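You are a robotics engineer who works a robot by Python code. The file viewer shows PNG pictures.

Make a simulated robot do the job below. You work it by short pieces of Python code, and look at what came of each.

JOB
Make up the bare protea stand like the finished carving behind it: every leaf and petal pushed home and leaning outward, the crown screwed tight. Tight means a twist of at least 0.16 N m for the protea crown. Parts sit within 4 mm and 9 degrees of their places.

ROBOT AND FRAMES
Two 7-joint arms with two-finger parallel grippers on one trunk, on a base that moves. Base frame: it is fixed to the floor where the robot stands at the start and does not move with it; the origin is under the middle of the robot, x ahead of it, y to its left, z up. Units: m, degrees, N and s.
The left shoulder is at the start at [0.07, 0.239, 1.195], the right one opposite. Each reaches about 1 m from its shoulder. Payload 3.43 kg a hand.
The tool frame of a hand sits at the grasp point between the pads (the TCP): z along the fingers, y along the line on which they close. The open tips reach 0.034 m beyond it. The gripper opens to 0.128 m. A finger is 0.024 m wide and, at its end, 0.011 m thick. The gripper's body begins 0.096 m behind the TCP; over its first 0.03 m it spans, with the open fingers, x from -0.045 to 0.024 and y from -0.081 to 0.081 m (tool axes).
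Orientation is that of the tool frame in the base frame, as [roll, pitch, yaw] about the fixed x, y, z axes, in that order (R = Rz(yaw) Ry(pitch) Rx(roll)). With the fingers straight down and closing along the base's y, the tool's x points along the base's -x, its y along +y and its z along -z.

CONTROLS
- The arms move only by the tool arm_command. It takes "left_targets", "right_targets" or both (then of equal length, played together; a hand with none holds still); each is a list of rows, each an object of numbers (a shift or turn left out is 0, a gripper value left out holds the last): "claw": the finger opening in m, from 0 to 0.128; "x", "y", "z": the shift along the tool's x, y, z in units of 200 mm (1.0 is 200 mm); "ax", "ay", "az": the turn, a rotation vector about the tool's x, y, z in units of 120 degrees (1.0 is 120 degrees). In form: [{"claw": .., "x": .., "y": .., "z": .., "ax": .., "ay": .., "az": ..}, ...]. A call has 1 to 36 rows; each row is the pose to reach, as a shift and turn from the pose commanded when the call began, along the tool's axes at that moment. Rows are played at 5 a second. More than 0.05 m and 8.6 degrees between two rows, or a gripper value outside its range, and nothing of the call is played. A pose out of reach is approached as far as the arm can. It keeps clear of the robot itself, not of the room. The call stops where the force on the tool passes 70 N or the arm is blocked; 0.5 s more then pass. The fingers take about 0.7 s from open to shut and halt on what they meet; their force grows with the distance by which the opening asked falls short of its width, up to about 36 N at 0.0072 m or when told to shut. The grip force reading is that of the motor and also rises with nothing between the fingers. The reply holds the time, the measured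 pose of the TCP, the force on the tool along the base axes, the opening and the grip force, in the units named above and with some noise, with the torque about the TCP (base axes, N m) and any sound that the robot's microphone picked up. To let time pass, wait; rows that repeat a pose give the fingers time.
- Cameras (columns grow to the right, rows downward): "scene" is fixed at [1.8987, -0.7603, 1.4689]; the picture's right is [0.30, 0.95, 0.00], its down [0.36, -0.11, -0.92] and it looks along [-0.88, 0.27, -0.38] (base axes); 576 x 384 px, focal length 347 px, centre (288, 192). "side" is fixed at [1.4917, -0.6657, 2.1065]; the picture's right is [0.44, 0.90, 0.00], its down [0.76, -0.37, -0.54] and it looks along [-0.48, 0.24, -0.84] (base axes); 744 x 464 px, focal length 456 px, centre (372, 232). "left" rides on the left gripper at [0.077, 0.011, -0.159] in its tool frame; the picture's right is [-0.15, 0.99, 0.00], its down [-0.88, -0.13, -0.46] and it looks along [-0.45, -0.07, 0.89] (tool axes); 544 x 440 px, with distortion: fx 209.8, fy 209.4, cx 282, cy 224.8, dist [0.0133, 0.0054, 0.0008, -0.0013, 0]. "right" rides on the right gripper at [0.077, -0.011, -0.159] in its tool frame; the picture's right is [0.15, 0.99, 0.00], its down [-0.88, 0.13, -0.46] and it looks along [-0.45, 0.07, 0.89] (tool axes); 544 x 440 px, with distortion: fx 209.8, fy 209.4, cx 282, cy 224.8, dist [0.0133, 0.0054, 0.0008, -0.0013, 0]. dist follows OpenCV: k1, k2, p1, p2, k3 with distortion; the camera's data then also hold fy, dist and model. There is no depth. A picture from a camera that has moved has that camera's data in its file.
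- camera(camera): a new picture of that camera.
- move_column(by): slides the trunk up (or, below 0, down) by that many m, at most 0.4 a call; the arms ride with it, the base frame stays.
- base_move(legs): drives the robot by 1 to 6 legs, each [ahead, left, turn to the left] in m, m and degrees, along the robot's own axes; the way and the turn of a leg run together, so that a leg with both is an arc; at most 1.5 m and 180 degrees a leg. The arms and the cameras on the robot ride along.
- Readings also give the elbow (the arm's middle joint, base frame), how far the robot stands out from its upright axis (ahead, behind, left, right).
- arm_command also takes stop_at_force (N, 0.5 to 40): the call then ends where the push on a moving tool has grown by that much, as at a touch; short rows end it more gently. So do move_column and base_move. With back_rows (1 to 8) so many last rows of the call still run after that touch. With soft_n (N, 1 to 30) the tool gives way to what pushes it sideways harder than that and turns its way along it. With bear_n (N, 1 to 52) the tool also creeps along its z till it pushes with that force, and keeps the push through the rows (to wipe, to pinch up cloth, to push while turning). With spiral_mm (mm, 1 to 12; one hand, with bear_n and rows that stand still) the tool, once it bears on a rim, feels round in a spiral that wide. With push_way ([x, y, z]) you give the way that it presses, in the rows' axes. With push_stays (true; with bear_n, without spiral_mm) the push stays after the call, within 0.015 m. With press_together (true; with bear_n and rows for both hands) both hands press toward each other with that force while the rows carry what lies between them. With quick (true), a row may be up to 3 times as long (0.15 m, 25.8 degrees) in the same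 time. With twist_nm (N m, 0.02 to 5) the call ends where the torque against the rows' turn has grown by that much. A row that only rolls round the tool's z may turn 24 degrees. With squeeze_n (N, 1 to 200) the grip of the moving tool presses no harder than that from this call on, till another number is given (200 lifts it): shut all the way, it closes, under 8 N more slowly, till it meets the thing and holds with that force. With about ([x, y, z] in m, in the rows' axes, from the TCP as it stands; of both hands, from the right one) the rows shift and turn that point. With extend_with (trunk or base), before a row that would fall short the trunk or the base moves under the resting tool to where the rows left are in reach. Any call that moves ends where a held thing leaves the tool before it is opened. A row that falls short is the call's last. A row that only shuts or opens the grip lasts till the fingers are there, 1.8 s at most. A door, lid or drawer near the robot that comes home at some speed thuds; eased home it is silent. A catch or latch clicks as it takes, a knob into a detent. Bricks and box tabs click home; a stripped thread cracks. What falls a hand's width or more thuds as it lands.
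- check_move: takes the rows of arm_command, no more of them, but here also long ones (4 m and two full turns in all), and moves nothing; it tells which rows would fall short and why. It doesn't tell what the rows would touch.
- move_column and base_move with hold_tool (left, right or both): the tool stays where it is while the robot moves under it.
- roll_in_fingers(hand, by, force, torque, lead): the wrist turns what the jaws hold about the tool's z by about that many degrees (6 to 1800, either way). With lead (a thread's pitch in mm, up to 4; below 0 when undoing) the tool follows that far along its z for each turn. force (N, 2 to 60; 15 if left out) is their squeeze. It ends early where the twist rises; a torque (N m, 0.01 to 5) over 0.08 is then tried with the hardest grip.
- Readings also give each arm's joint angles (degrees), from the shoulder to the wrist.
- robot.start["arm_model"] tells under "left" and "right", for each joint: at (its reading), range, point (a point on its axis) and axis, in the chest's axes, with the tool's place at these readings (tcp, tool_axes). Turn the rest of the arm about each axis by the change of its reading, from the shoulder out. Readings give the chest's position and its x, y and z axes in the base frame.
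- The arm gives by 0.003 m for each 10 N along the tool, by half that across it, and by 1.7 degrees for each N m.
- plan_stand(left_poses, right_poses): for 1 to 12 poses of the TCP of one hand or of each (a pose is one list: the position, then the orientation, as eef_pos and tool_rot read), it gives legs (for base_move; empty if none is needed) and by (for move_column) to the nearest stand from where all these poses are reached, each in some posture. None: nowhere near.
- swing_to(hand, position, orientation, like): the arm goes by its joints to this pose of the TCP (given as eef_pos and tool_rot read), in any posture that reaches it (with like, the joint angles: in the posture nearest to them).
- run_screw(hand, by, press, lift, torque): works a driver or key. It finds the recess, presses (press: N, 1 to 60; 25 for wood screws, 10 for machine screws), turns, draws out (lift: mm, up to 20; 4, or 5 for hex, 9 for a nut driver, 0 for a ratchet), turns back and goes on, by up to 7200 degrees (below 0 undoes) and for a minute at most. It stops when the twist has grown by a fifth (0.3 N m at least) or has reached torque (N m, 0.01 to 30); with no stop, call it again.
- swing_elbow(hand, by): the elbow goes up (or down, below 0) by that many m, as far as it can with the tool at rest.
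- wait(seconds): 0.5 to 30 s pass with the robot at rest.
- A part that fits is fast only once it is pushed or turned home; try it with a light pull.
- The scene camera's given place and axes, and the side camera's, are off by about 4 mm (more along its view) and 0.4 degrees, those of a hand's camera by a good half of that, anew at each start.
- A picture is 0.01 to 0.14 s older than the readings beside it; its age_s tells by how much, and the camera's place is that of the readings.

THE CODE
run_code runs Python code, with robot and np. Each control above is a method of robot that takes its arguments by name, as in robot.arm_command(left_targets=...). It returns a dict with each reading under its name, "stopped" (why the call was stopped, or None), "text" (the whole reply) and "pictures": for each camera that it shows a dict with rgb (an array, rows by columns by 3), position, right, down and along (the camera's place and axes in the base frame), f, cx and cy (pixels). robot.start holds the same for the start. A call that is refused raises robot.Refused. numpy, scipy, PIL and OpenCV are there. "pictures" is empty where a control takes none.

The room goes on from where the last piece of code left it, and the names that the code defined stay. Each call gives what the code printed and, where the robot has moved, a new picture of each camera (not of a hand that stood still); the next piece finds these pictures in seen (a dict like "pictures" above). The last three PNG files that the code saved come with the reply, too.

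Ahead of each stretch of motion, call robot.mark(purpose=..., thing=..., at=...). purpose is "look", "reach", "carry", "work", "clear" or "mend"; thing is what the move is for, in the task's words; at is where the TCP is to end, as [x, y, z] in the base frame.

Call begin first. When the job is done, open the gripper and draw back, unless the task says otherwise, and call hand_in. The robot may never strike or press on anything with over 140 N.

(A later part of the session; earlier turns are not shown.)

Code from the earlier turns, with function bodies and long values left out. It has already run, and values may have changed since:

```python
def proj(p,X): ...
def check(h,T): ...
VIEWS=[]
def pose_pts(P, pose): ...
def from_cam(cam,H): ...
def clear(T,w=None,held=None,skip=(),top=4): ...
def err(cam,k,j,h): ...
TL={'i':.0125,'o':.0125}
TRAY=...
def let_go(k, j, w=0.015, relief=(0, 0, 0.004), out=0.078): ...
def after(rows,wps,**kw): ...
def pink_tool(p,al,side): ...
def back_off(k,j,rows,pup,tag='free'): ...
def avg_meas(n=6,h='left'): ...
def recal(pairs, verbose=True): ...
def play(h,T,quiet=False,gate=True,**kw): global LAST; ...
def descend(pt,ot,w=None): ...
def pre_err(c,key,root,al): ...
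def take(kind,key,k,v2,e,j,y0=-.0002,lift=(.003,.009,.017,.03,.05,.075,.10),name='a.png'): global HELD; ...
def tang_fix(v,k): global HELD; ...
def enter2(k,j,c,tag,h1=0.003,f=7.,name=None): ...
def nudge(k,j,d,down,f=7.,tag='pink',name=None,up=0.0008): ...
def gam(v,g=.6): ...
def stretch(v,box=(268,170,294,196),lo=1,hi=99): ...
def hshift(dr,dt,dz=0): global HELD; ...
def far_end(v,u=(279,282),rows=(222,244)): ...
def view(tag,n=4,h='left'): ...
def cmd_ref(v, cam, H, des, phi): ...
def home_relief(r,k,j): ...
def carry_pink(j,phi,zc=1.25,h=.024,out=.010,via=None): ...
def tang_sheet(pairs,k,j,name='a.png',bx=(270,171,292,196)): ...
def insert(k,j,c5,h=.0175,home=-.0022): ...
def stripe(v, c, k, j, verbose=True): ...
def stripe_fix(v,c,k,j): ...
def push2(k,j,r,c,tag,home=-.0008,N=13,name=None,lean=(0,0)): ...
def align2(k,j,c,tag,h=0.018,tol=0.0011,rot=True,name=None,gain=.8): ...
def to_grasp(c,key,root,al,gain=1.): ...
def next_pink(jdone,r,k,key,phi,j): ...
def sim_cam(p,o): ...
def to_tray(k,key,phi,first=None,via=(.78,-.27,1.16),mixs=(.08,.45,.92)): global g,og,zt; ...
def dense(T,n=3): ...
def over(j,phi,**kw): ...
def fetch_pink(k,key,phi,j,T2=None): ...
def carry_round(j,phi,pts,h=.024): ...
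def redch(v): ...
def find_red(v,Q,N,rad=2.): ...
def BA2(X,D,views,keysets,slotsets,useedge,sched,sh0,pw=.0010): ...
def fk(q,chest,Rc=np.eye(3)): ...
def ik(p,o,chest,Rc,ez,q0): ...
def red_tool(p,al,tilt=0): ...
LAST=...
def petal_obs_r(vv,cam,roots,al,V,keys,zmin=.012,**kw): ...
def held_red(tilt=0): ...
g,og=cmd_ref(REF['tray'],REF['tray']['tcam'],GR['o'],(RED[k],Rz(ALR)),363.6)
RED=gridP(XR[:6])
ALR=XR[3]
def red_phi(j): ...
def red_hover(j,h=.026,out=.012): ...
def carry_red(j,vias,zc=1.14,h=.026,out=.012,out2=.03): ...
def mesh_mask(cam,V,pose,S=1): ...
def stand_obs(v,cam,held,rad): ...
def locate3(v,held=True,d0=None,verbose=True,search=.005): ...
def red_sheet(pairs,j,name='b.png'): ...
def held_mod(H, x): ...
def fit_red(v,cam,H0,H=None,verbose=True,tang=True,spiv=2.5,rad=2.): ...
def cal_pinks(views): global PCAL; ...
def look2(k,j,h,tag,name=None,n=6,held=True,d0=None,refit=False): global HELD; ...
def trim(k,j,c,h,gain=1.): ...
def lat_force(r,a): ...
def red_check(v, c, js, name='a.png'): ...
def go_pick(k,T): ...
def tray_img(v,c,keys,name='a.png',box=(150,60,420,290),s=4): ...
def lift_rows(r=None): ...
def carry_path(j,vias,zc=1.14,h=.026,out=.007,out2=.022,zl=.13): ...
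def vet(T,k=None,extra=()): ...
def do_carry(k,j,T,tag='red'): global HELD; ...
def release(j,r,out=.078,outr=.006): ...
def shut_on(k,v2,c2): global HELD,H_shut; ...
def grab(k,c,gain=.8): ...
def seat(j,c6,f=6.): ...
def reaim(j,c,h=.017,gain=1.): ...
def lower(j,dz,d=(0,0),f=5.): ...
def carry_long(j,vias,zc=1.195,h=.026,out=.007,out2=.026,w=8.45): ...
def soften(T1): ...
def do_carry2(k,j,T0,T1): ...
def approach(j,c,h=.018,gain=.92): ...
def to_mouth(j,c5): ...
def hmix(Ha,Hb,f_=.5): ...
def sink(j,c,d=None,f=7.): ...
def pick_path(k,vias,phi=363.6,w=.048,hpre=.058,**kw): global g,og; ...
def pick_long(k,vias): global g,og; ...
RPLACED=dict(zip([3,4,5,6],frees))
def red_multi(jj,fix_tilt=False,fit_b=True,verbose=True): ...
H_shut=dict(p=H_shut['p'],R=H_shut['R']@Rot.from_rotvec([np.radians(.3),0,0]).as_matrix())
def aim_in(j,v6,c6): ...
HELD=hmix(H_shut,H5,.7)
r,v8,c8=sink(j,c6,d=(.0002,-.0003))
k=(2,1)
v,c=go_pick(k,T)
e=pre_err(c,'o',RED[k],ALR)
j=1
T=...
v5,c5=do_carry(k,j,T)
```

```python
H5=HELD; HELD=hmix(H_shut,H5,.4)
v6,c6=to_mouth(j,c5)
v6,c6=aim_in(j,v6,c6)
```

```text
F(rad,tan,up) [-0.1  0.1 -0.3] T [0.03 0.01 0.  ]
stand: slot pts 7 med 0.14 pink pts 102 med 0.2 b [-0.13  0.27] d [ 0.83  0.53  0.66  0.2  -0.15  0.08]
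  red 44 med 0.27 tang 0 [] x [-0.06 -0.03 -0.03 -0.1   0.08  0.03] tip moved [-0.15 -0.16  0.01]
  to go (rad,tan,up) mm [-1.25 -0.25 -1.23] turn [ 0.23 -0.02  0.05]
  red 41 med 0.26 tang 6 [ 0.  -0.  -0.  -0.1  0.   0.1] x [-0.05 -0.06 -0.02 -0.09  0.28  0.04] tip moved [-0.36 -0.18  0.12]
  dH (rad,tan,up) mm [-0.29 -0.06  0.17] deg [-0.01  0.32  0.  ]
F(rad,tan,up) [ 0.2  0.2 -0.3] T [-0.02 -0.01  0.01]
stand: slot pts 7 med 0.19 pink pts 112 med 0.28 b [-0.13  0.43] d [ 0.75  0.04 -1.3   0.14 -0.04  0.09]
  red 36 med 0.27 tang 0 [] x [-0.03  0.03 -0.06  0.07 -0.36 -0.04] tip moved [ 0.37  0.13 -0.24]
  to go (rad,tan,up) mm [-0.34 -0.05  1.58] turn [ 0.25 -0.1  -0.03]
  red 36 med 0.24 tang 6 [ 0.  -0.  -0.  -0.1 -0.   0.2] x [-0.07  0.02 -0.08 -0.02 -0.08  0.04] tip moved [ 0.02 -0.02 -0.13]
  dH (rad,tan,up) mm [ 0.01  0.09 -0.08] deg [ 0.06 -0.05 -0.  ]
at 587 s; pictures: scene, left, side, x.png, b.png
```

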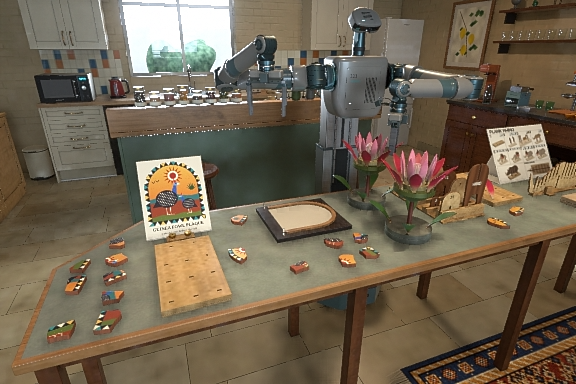

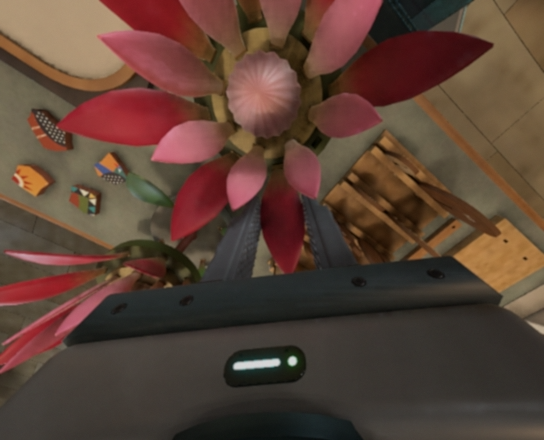

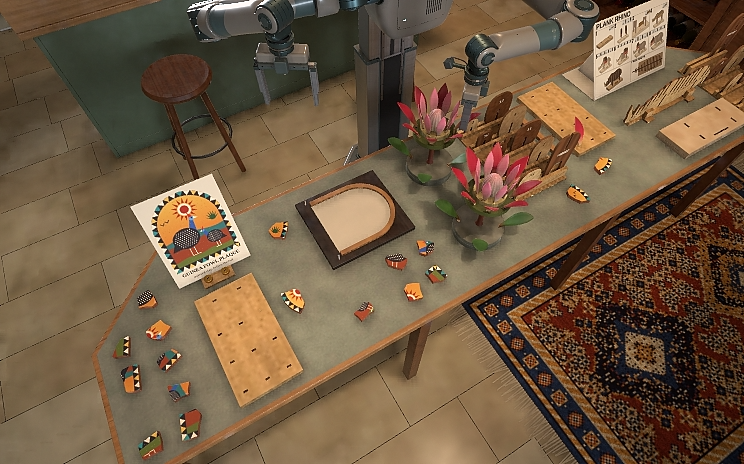

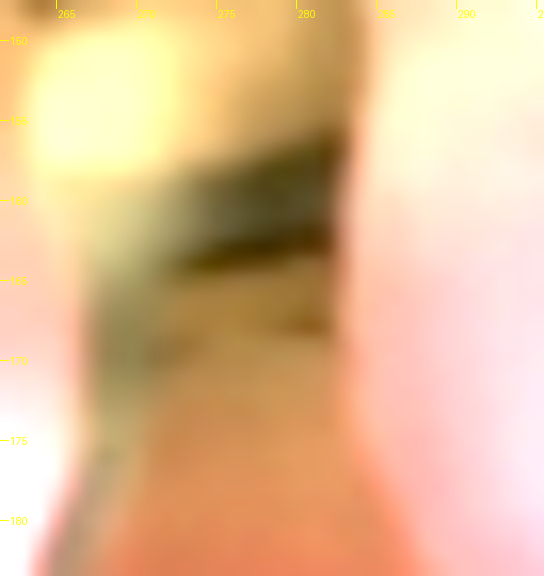

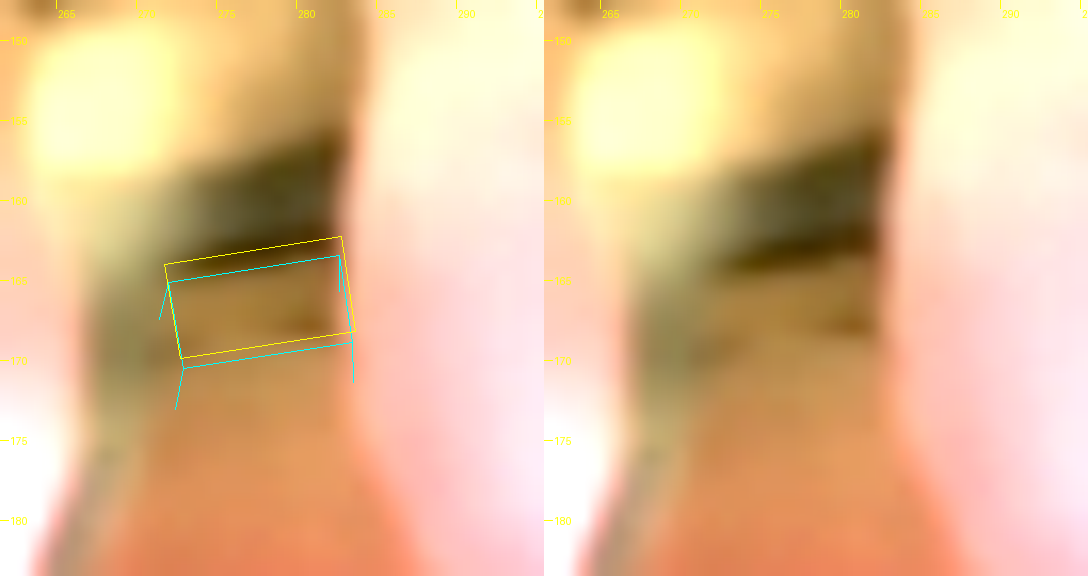

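```python
r,v8,c8=sink(j,c6,d=(-.0002,0.))
```

```text
lower:  F(rad,tan,up) [ 0.9 -0.1 -0.8] T [ 0.01 -0.06  0.01]
stand: slot pts 7 med 0.13 pink pts 111 med 0.33 b [-0.17  0.4 ] d [ 0.7   0.11 -1.29  0.07  0.1   0.1 ]
  red 34 med 0.2 tang 0 [] x [-0.2  -0.12 -0.16 -0.07  0.61  0.04] tip moved [-0.88 -0.21  0.14]
  to go (rad,tan,up) mm [ 0.7  -0.69 -4.53] turn [ 0.12 -0.17 -0.11]
push:  w 0.0398 F(rad,tan,up) [ 4.   1.7 13.6] T [ 0.08 -0.01 -0.05]
stand: slot pts 8 med 0.16 pink pts 115 med 0.32 b [-0.17  0.46] d [-0.28  0.61 -1.65  0.17  0.03  0.13]
  red 37 med 0.23 tang 0 [] x [-0.2  -0.13 -0.15 -0.08  0.84  0.04] tip moved [-1.13 -0.23  0.27]
  to go (rad,tan,up) mm [ 0.35 -0.45  3.44] turn [ 0.34 -0.01 -0.12]
[0.6498, 0.0826, 1.0643]
at 589 s; pictures: scene, left, side, x.png, b.png
```

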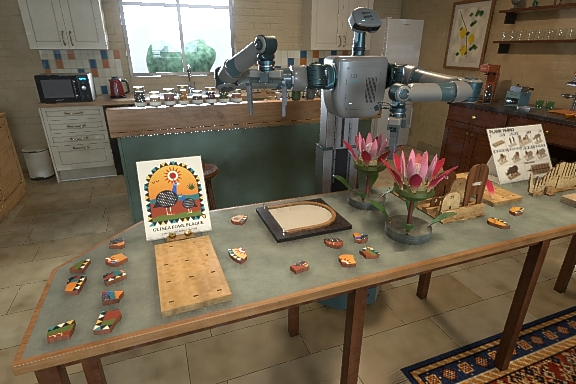

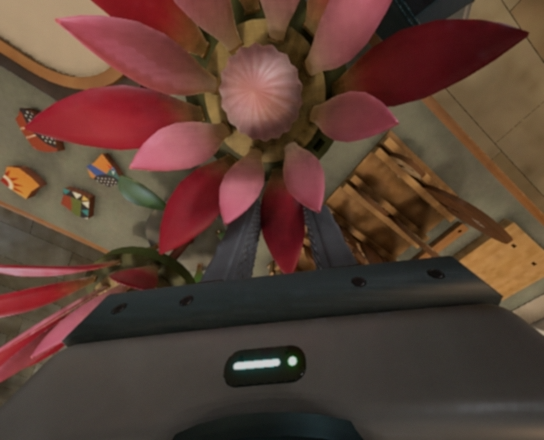

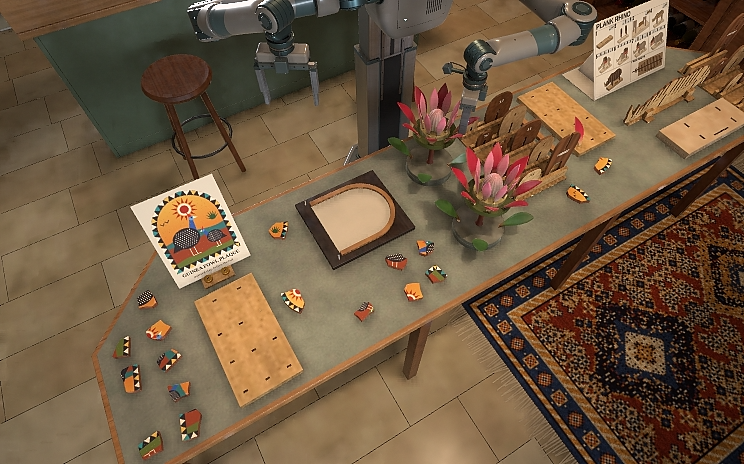

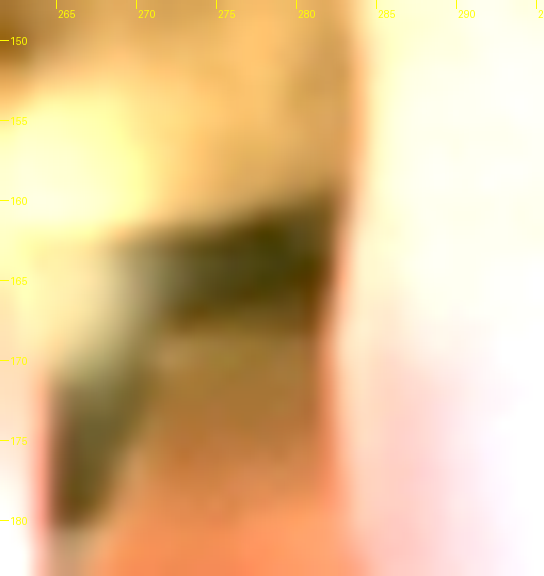

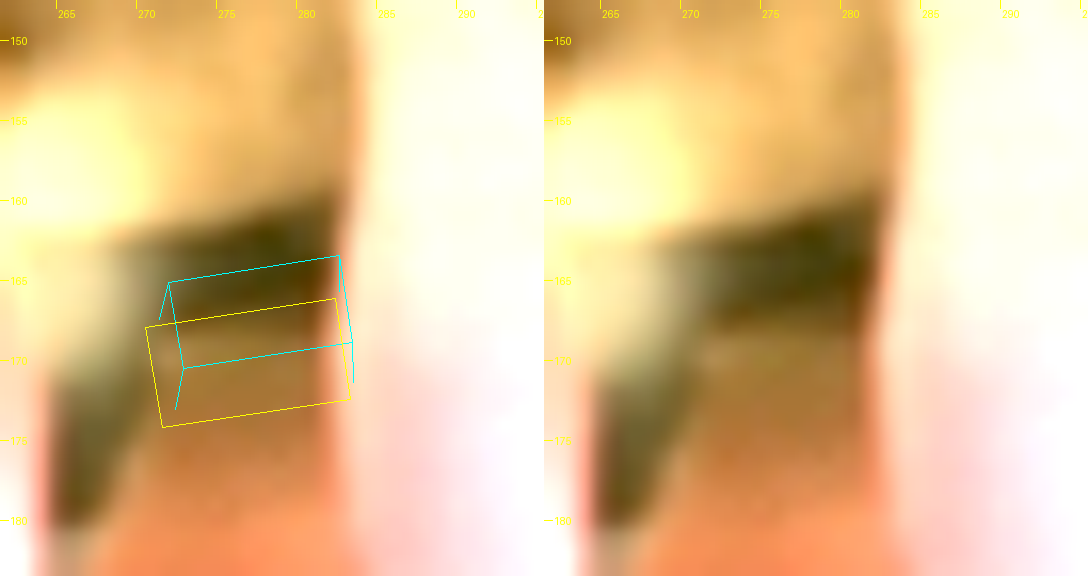

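```python
vf,cf=release(j,r,out=.08,outr=.008); RPLACED[j]=len(VIEWS)-1
red_multi(0); red_multi(1,True)
k=(2,0)
T=pick_long(k,[([.68,.18,1.155],.18),([.725,.46,1.075],.8)])
print(len(T),g.round(4),og.round(2)); print(check('left',T)); clear(dense(T),top=6,skip=(f'red{k}',))
```

```text
clearance mm [('o1/finger', 4), ('o0/finger', 11), ('i0/finger', 13)]
F(rad,tan,up) [-0.2 -0.2  0.5] T [ 0.04  0.02 -0.02]
stand: slot pts 5 med 0.18 pink pts 77 med 0.24 b [-0.19  0.26] d [ 1.33  1.37 -0.58  0.23 -0.15  0.05]

 red 0 pts 59 height off home mm 0.9 tilt (side,out) deg [ 0.1 -0.7]
 red 1 pts 61 height off home mm -0.9 tilt (side,out) deg [-0.1 -0.4]
 red 3 pts 86 height off home mm -0.0 tilt (side,out) deg [ 0.1 -0.2]
 red 6 pts 20 height off home mm -1.9 tilt (side,out) deg [-0.2 -1.1]
 red 7 pts 73 height off home mm 0.4 tilt (side,out) deg [-0.2 -0.4]
red 0 views 7 z -0.6±0.7 side 0.2 out 0.3±0.8  dr 0.04 dt 0.01 yaw 0.1 b 0.10 cost 23.5
red 1 views 1 z -1.1±1.4 side 0.5 out -0.0±0.0  dr -0.06 dt -0.09 yaw 0.9 b -0.03 cost 24.6
20 [0.7328 0.5735 0.888 ] [364.12   0.     0.27]
every row is in reach
clearance mm [('i0/finger', 24), ('i1/finger', 25), ('o1/finger', 26), ('o0/finger', 52), ('i2/finger', 57), ('i7/finger', 58)]
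at 591 s; pictures: scene, left, side, a.png
```

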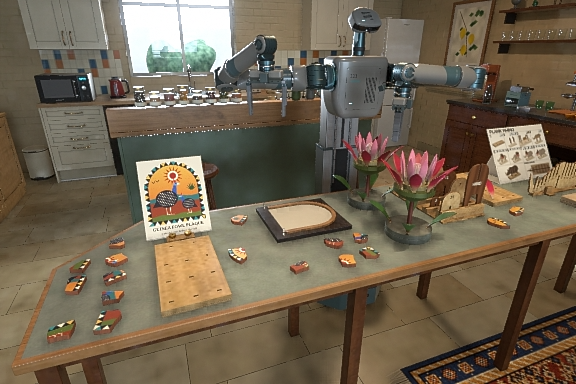

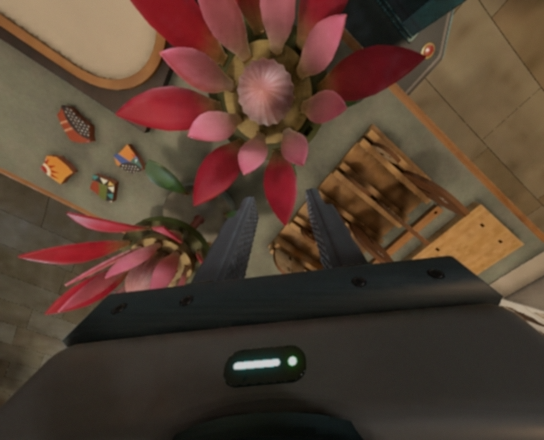

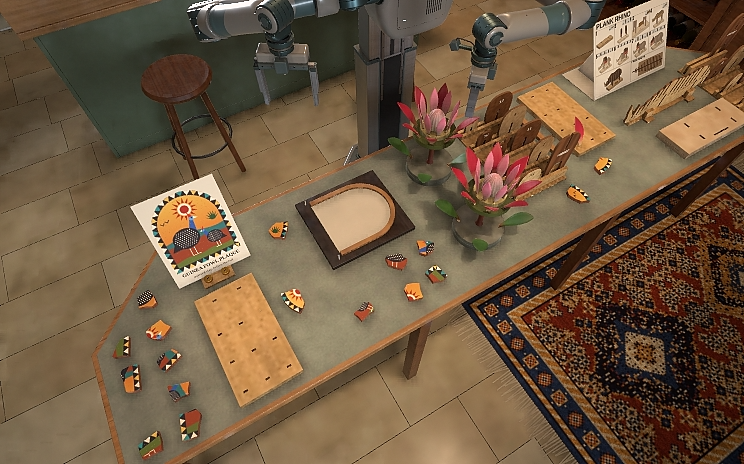

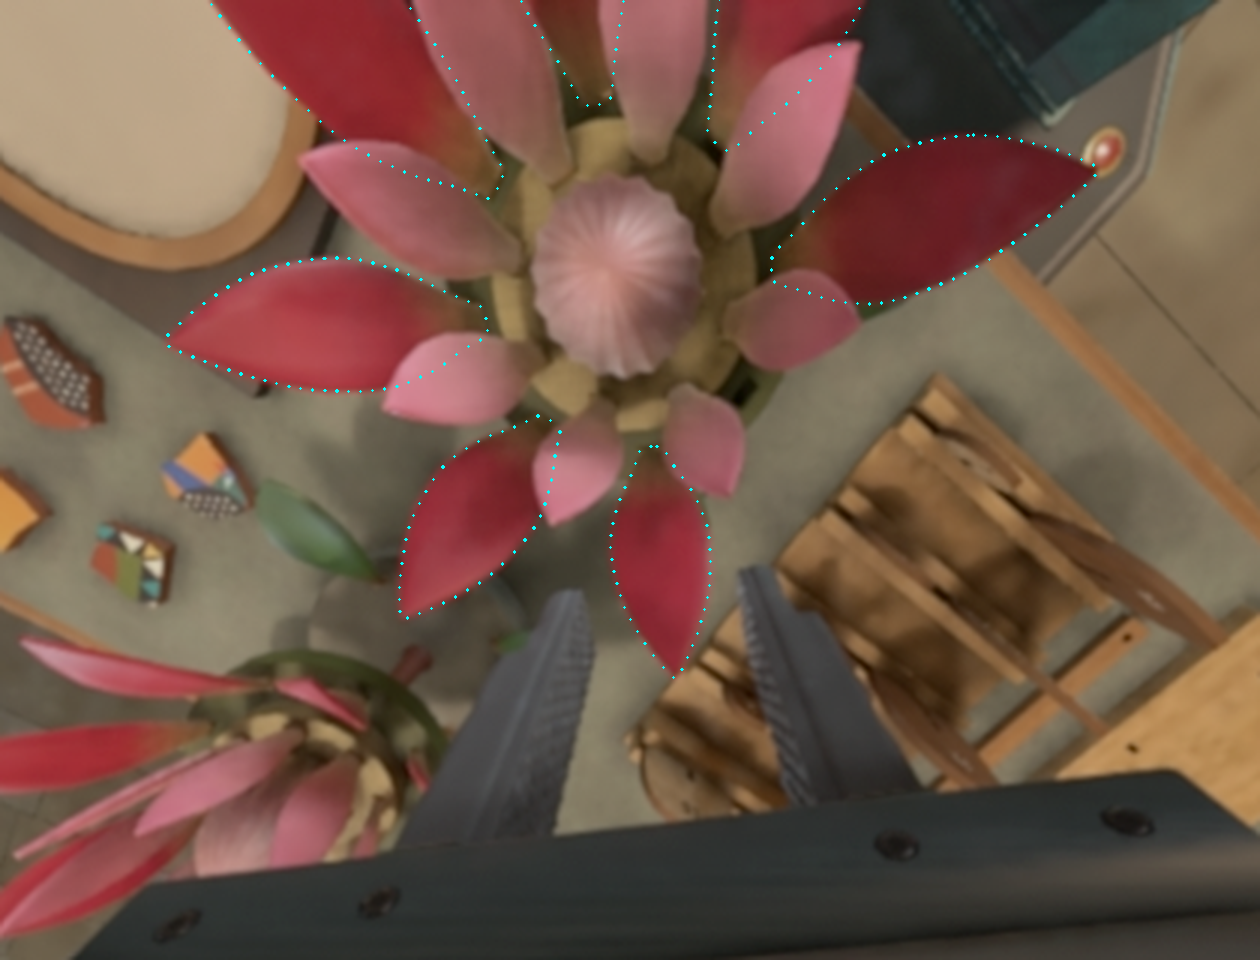

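```python
clear(np.array([np.r_[g,og,.048]]),top=3,skip=(f'red{k}',))
v,c=go_pick(k,T); c_td=[v['td']]
e=pre_err(c,'o',RED[k],ALR)
if np.abs(e[:2]).max()<.004:
    v3,c3=grab(k,c); tray_img(v3,c3,TRAY['o']['left'])
else: tray_img(v,c,TRAY['o']['left'])
j=2
if LAST['left_grip_width']<.042:
    T=soften(carry_path(j,[([.70,.45,1.10],0.3),([.60,.22,1.155],.92)],zc=1.15,out2=.024))
    print(T[-12:].round(3)[:,:4]); vet(T,k)
```

```text
clearance mm [('rack/body', 57), ('rack/finger', 81), ('rack/wrist', 101)]
t 595.9 stop: None | p [0.7314, 0.5766, 0.9442] o [364.1   0.    0.2] F [-0.3, 0.1, 0.7] T [-0.05, 0.0, 0.01] w 0.0484 g 0.0 
   q [74.1, 61.5, -90.8, 93.5, -98.6, 75.7, 36.4] elbow [0.4345, 0.7253, 1.2667]
    ["left joints allow a turn about the tool's z of: [210.0, -130.0]"]
tray [(69, 0.23), (4, 0.22), (16, 0.18)] d [-0.72 -0.57  1.05 -0.09 -0.05 -0.05]
tcp to go (tool) mm [ 3.58  2.47 55.67] turn [-0.2  -0.07 -0.22]
tcp to go (tool) mm [ 3.58  2.47 55.67] turn [-0.2  -0.07 -0.22]
down None [0.3, 0.2, 0.1]
tray [(67, 0.34), (4, 0.39), (14, 0.26)] d [ 1.12 -0.    0.88  0.01 -0.17 -0.04]
tcp to go (tool) mm [-1.29 -1.57  0.21] turn [-0.19 -0.06 -0.13]
tcp to go (tool) mm [-1.29 -1.57  0.21] turn [-0.19 -0.06 -0.13]
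t 598.5 stop: None | p [0.7348, 0.5745, 0.8896] o [364.1   0.1   0.2] F [0.6, -0.9, 0.8] T [0.01, -0.02, -0.03] w 0.0397 g 36.4 
   q [69.2, 58.8, -91.5, 89.1, -100.9, 70.6, 35.6] elbow [0.4453, 0.7136, 1.2449]
    ["left joints allow a turn about the tool's z of: [200.0, -140.0]"]
tray [(48, 0.34), (6, 0.7), (13, 0.58)] d [ 1.29 -2.17  1.47  0.05 -0.04 -0.12]
  dH (rad,tan,up) mm [-0.48  0.08 -0.57] deg [ 0.01  0.06 -0.14]
[[  0.674   0.39    1.114 322.232]
 [  0.66    0.359   1.122 314.639]
 [  0.647   0.327   1.129 307.047]
 [  0.633   0.296   1.137 299.454]
 [  0.62    0.265   1.144 291.861]
 [  0.606   0.231   1.151 284.295]
 [  0.594   0.191   1.153 278.629]
 [  0.585   0.15    1.15  275.071]
 [  0.583   0.124   1.128 273.716]
 [  0.583   0.114   1.106 273.716]
 [  0.583   0.112   1.098 273.716]
 [  0.584   0.111   1.095 273.716]]
24 rows; every row is in reach
clearance mm [('o3/finger', 22), ('i2/finger', 22), ('i1/finger', 22), ('o1/finger', 23), ('i3/finger', 51)]
part clearance mm [('i2', 20), ('i1', 21), ('o3', 34)]
at 599 s; pictures: scene, left, side, a.png
```

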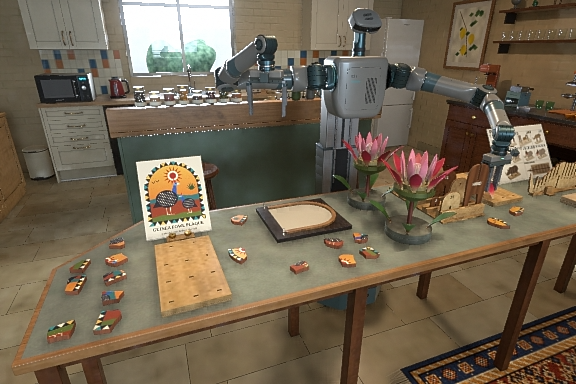

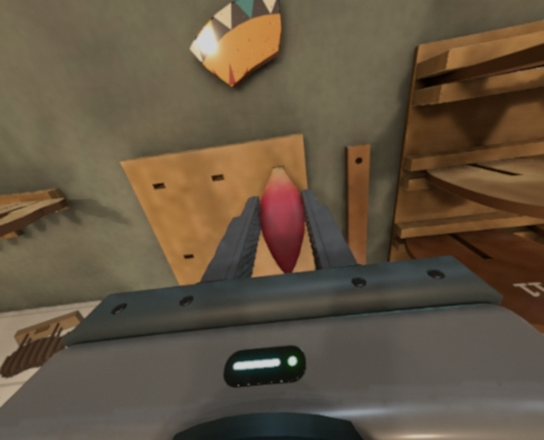

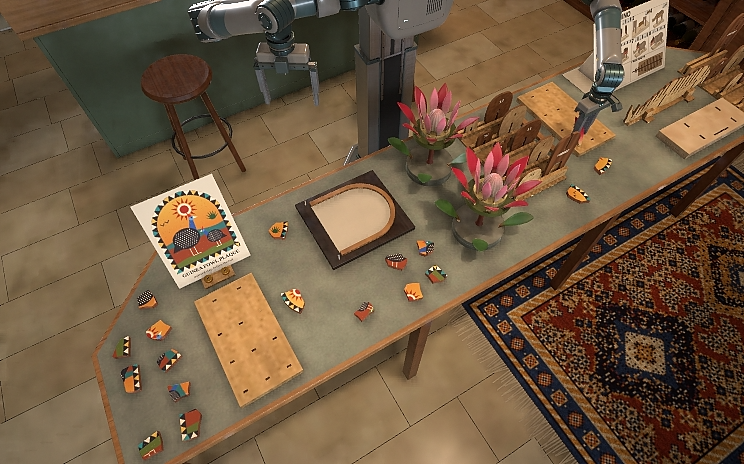

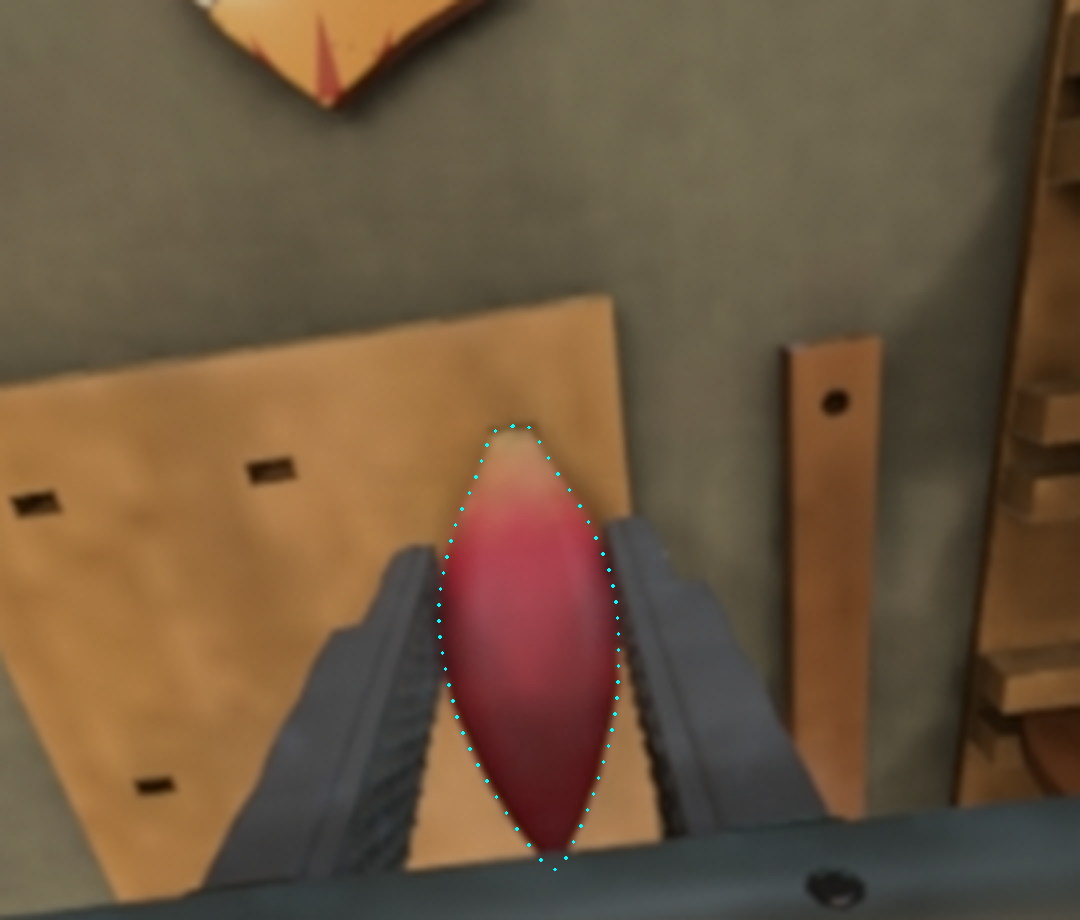

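```python
v5,c5=do_carry(k,j,T)
```

```text
t 603.9 stop: None | p [0.5847, 0.112, 1.096] o [273.7  -0.2   0.4] F [-0.1, 0.8, -0.9] T [-0.02, -0.01, -0.04] w 0.0397 g 36.2 
   q [88.5, 15.4, -88.5, 121.1, -90.5, 91.3, 18.7] elbow [0.6373, 0.4497, 1.3223]
    ["left joints allow a turn about the tool's z of: [190.0, -150.0]"]
stand: slot pts 3 med 0.25 pink pts 106 med 0.23 b [-0.22  0.28] d [-0.8   1.35  0.14  0.22 -0.1   0.03]
  red 55 med 0.21 tang 7 [-0.1 -0.1  0.   0.1  0.  -0.1 -0. ] x [-0.05 -0.18  0.01  0.17 -4.17 -0.1 ] tip moved [ 4.66  0.06 -1.89]
  dH (rad,tan,up) mm [ 3.73  0.02 -1.92] deg [ 0.17 -4.17 -0.1 ]
  to go (rad,tan,up) mm [-10.45   0.13   1.61] turn [-0.44  4.06  0.19]
at 604 s; pictures: scene, left, side, x.png, b.png
```

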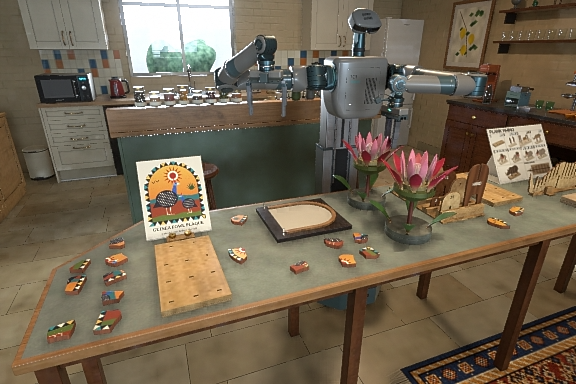

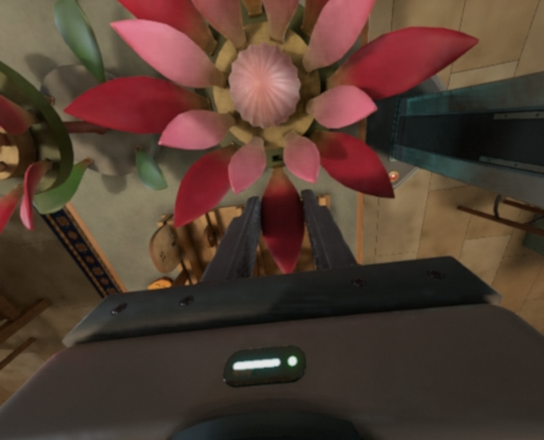

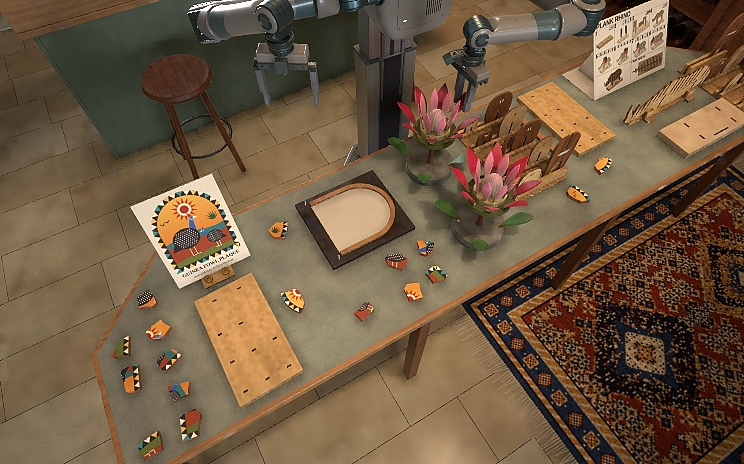

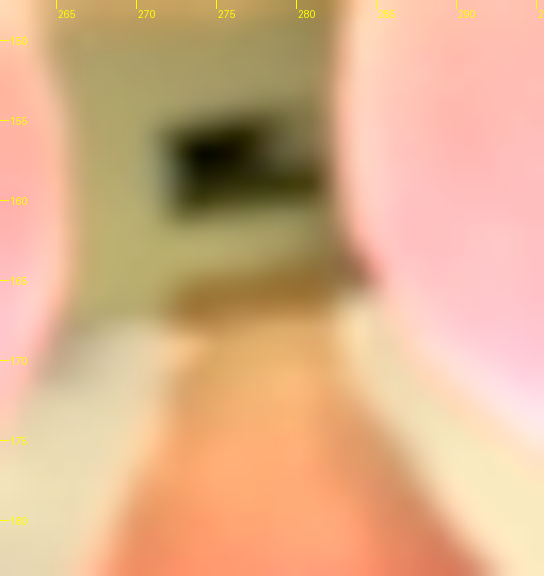

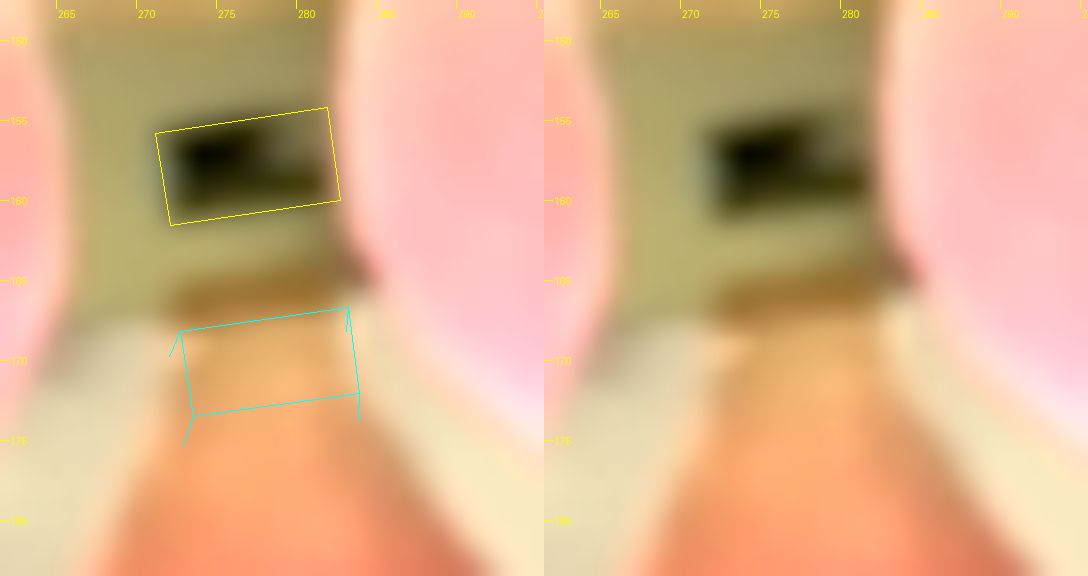

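```python
HELD=H_shut; err(c5,'o',j,.026); red_sheet([(v5,c5)],j)
Lt=np.array([[-.003,y,-TL['o']] for y in np.linspace(-.004,.004,5)]); Q=proj(c5,pose_pts(Lt,from_cam(c5,HELD))); print(Q.round(2))
A=v5['rgb'].astype(float)
for col in (274,276,278,280): print(col,[tuple(A[row,col].astype(int)) for row in range(161,170)])
```

```text
to go (rad,tan,up) mm [-6.73  0.16 -0.33] turn [-0.27 -0.1   0.08]
[[273.73 164.14]
 [275.51 163.88]
 [277.29 163.62]
 [279.07 163.36]
 [280.85 163.1 ]]
274 [(np.int64(44), np.int64(41), np.int64(19)), (np.int64(68), np.int64(63), np.int64(36)), (np.int64(77), np.int64(71), np.int64(41)), (np.int64(76), np.int64(68), np.int64(37)), (np.int64(68), np.int64(55), np.int64(26)), (np.int64(62), np.int64(45), np.int64(18)), (np.int64(66), np.int64(45), np.int64(18)), (np.int64(82), np.int64(58), np.int64(29)), (np.int64(101), np.int64(74), np.int64(44))]
276 [(np.int64(50), np.int64(46), np.int64(24)), (np.int64(68), np.int64(64), np.int64(37)), (np.int64(74), np.int64(68), np.int64(39)), (np.int64(73), np.int64(63), np.int64(34)), (np.int64(65), np.int64(51), np.int64(23)), (np.int64(64), np.int64(45), np.int64(18)), (np.int64(73), np.int64(50), np.int64(23)), (np.int64(84), np.int64(60), np.int64(30)), (np.int64(95), np.int64(69), np.int64(38))]
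278 [(np.int64(54), np.int64(51), np.int64(27)), (np.int64(67), np.int64(62), np.int64(36)), (np.int64(70), np.int64(63), np.int64(36)), (np.int64(67), np.int64(56), np.int64(29)), (np.int64(61), np.int64(46), np.int64(19)), (np.int64(64), np.int64(44), np.int64(17)), (np.int64(76), np.int64(52), np.int64(24)), (np.int64(92), np.int64(67), np.int64(36)), (np.int64(100), np.int64(73), np.int64(40))]
280 [(np.int64(54), np.int64(51), np.int64(28)), (np.int64(63), np.int64(58), np.int64(32)), (np.int64(64), np.int64(55), np.int64(30)), (np.int64(60), np.int64(48), np.int64(22)), (np.int64(59), np.int64(42), np.int64(17)), (np.int64(64), np.int64(43), np.int64(16)), (np.int64(78), np.int64(54), np.int64(26)), (np.int64(96), np.int64(69), np.int64(38)), (np.int64(101), np.int64(72), np.int64(41))]
at 604 s; pictures: x.png, b.png
```

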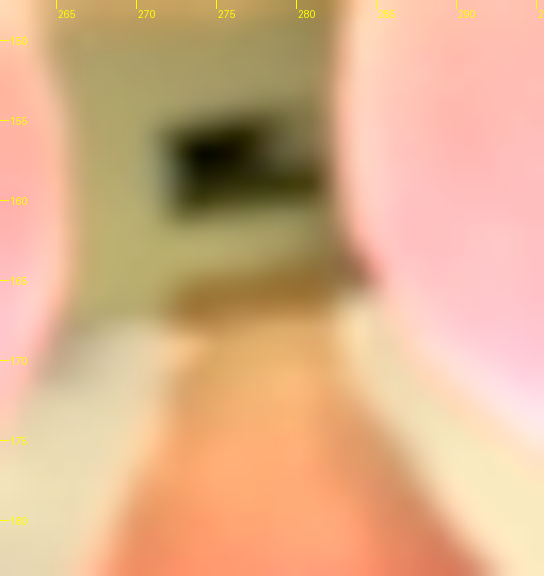

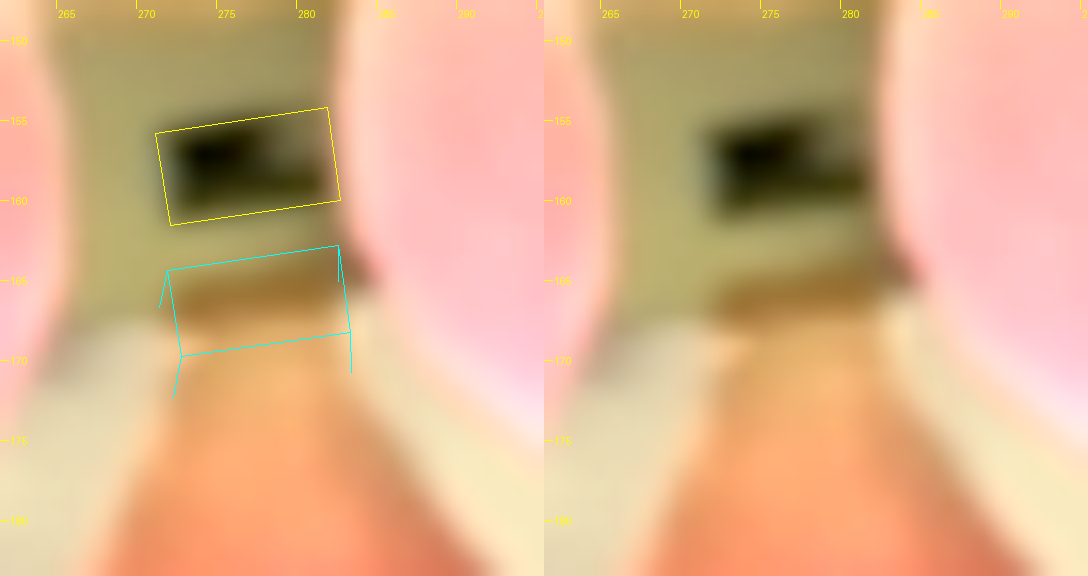

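```python
HELD=H_shut; hshift(.5,.1)
v6,c6=to_mouth(j,c5)
v6,c6=aim_in(j,v6,c6)
```

```text
F(rad,tan,up) [0.2 0.4 0.1] T [-0.   -0.01  0.03]
stand: slot pts 0 med  pink pts 98 med 0.22 b [-0.26  0.28] d [-0.79  0.59 -0.7  -0.02 -0.12 -0.02]
  red 45 med 0.22 tang 0 [] x [-0.09 -0.22 -0.11  0.28 -1.24 -0.18] tip moved [ 1.3   0.18 -0.71]
  to go (rad,tan,up) mm [-0.29 -0.89  0.86] turn [-0.13 -0.32  0.08]
  red 46 med 0.41 tang 5 [-0.1 -0.1  0.   0.1  0.2] x [ 0.09  0.19  0.02  0.88  1.89 -0.46] tip moved [-1.99  1.39  1.  ]
  dH (rad,tan,up) mm [-2.07  1.1   0.99] deg [ 0.88  1.89 -0.46]
F(rad,tan,up) [-0.2  0.3 -0.4] T [0.04 0.03 0.  ]
stand: slot pts 0 med  pink pts 98 med 0.24 b [-0.26  0.24] d [-0.96  0.7  -0.8  -0.03 -0.11 -0.03]
  red 47 med 0.24 tang 0 [] x [-0.05 -0.24 -0.07  0.25 -1.25 -0.14] tip moved [ 1.34  0.11 -0.68]
  to go (rad,tan,up) mm [-0.35 -0.64 -0.91] turn [-0.13 -0.36  0.07]
  red 47 med 0.38 tang 5 [-0.1 -0.1  0.   0.1  0.2] x [ 0.06  0.17  0.    0.92  1.94 -0.51] tip moved [-2.08  1.45  1.02]
  dH (rad,tan,up) mm [-2.15  1.15  1.01] deg [ 0.92  1.94 -0.51]
at 606 s; pictures: scene, left, side, x.png, b.png
```

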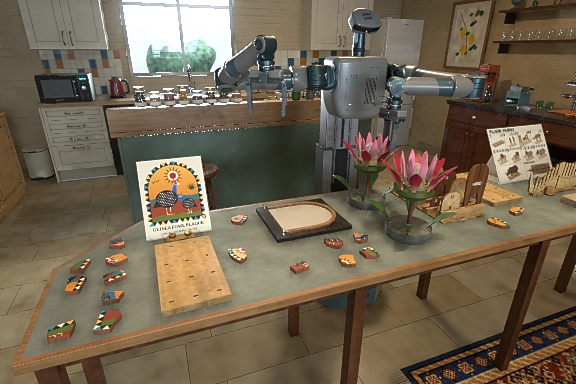

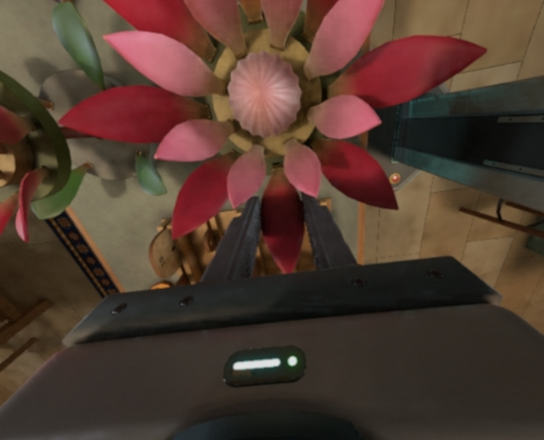

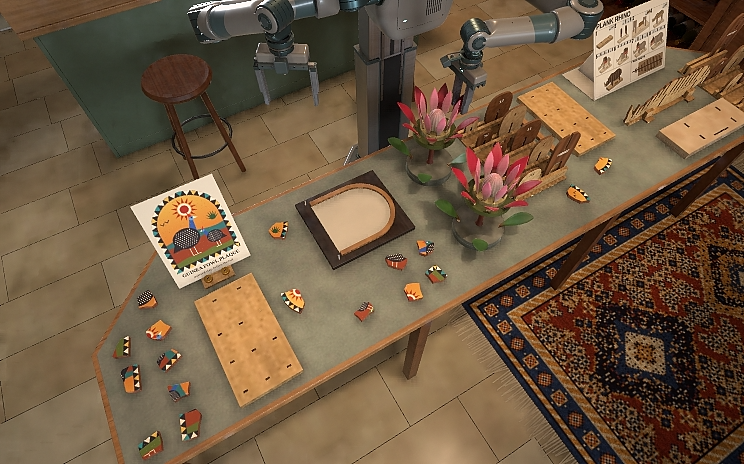

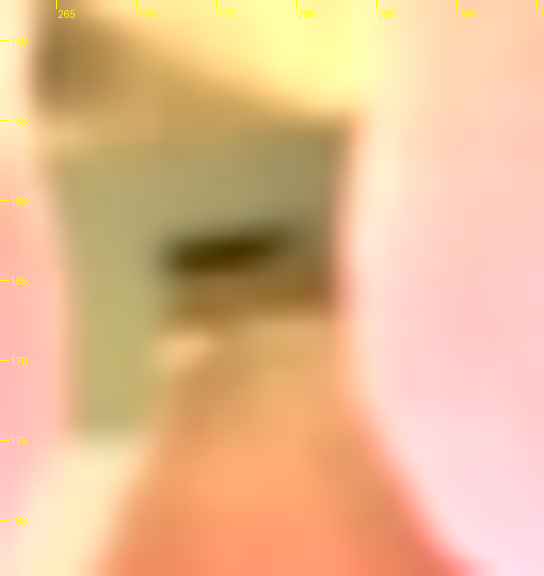

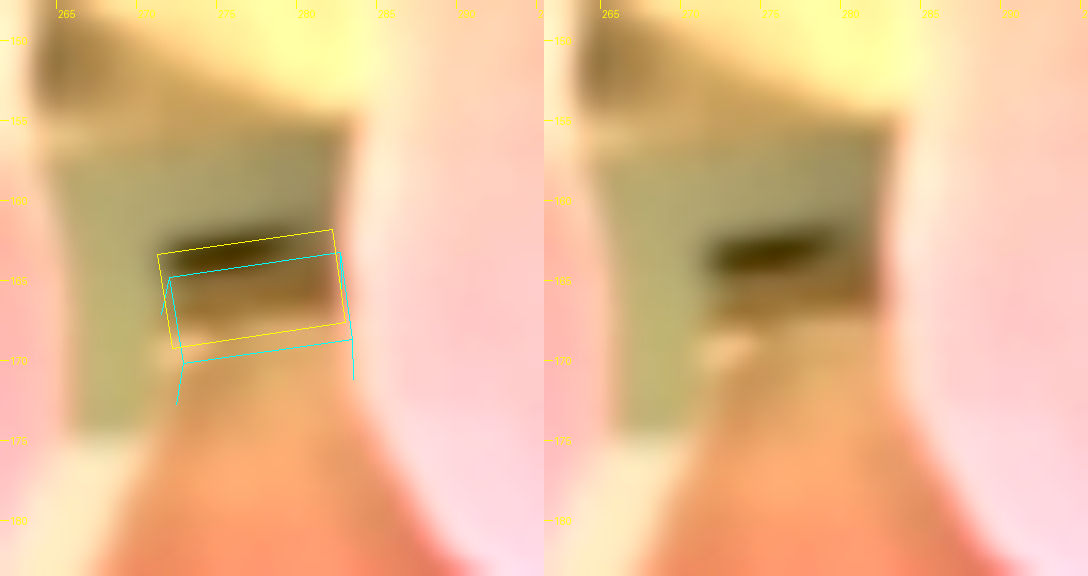

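```python
r,v8,c8=sink(j,c6,d=(-.00015,-.00035))
```

```text
lower:  F(rad,tan,up) [-0.9  0.3 -0.3] T [0.03 0.05 0.02]
stand: slot pts 0 med  pink pts 100 med 0.24 b [-0.26  0.25] d [-1.52  1.17 -0.28  0.   -0.1   0.07]
  red 41 med 0.29 tang 0 [] x [-0.1  -0.23 -0.09  0.1  -0.39 -0.05] tip moved [ 0.34 -0.09 -0.29]
  to go (rad,tan,up) mm [-0.38  0.53 -3.97] turn [-0.15 -0.42  0.07]
push:  w 0.0397 F(rad,tan,up) [ 5.2 -0.  15.9] T [-0.05 -0.08  0.04]
stand: slot pts 0 med  pink pts 104 med 0.3 b [-0.26  0.2 ] d [-1.09  2.21 -0.19  0.05 -0.06  0.07]
  red 45 med 0.29 tang 0 [] x [-0.08 -0.23 -0.09  0.03  0.04 -0.  ] tip moved [-0.12 -0.2  -0.08]
  to go (rad,tan,up) mm [-0.19 -0.27  3.31] turn [ 0.   -0.3  -0.03]
[0.5847, 0.1049, 1.0652]
at 609 s; pictures: scene, left, side, x.png, b.png
```

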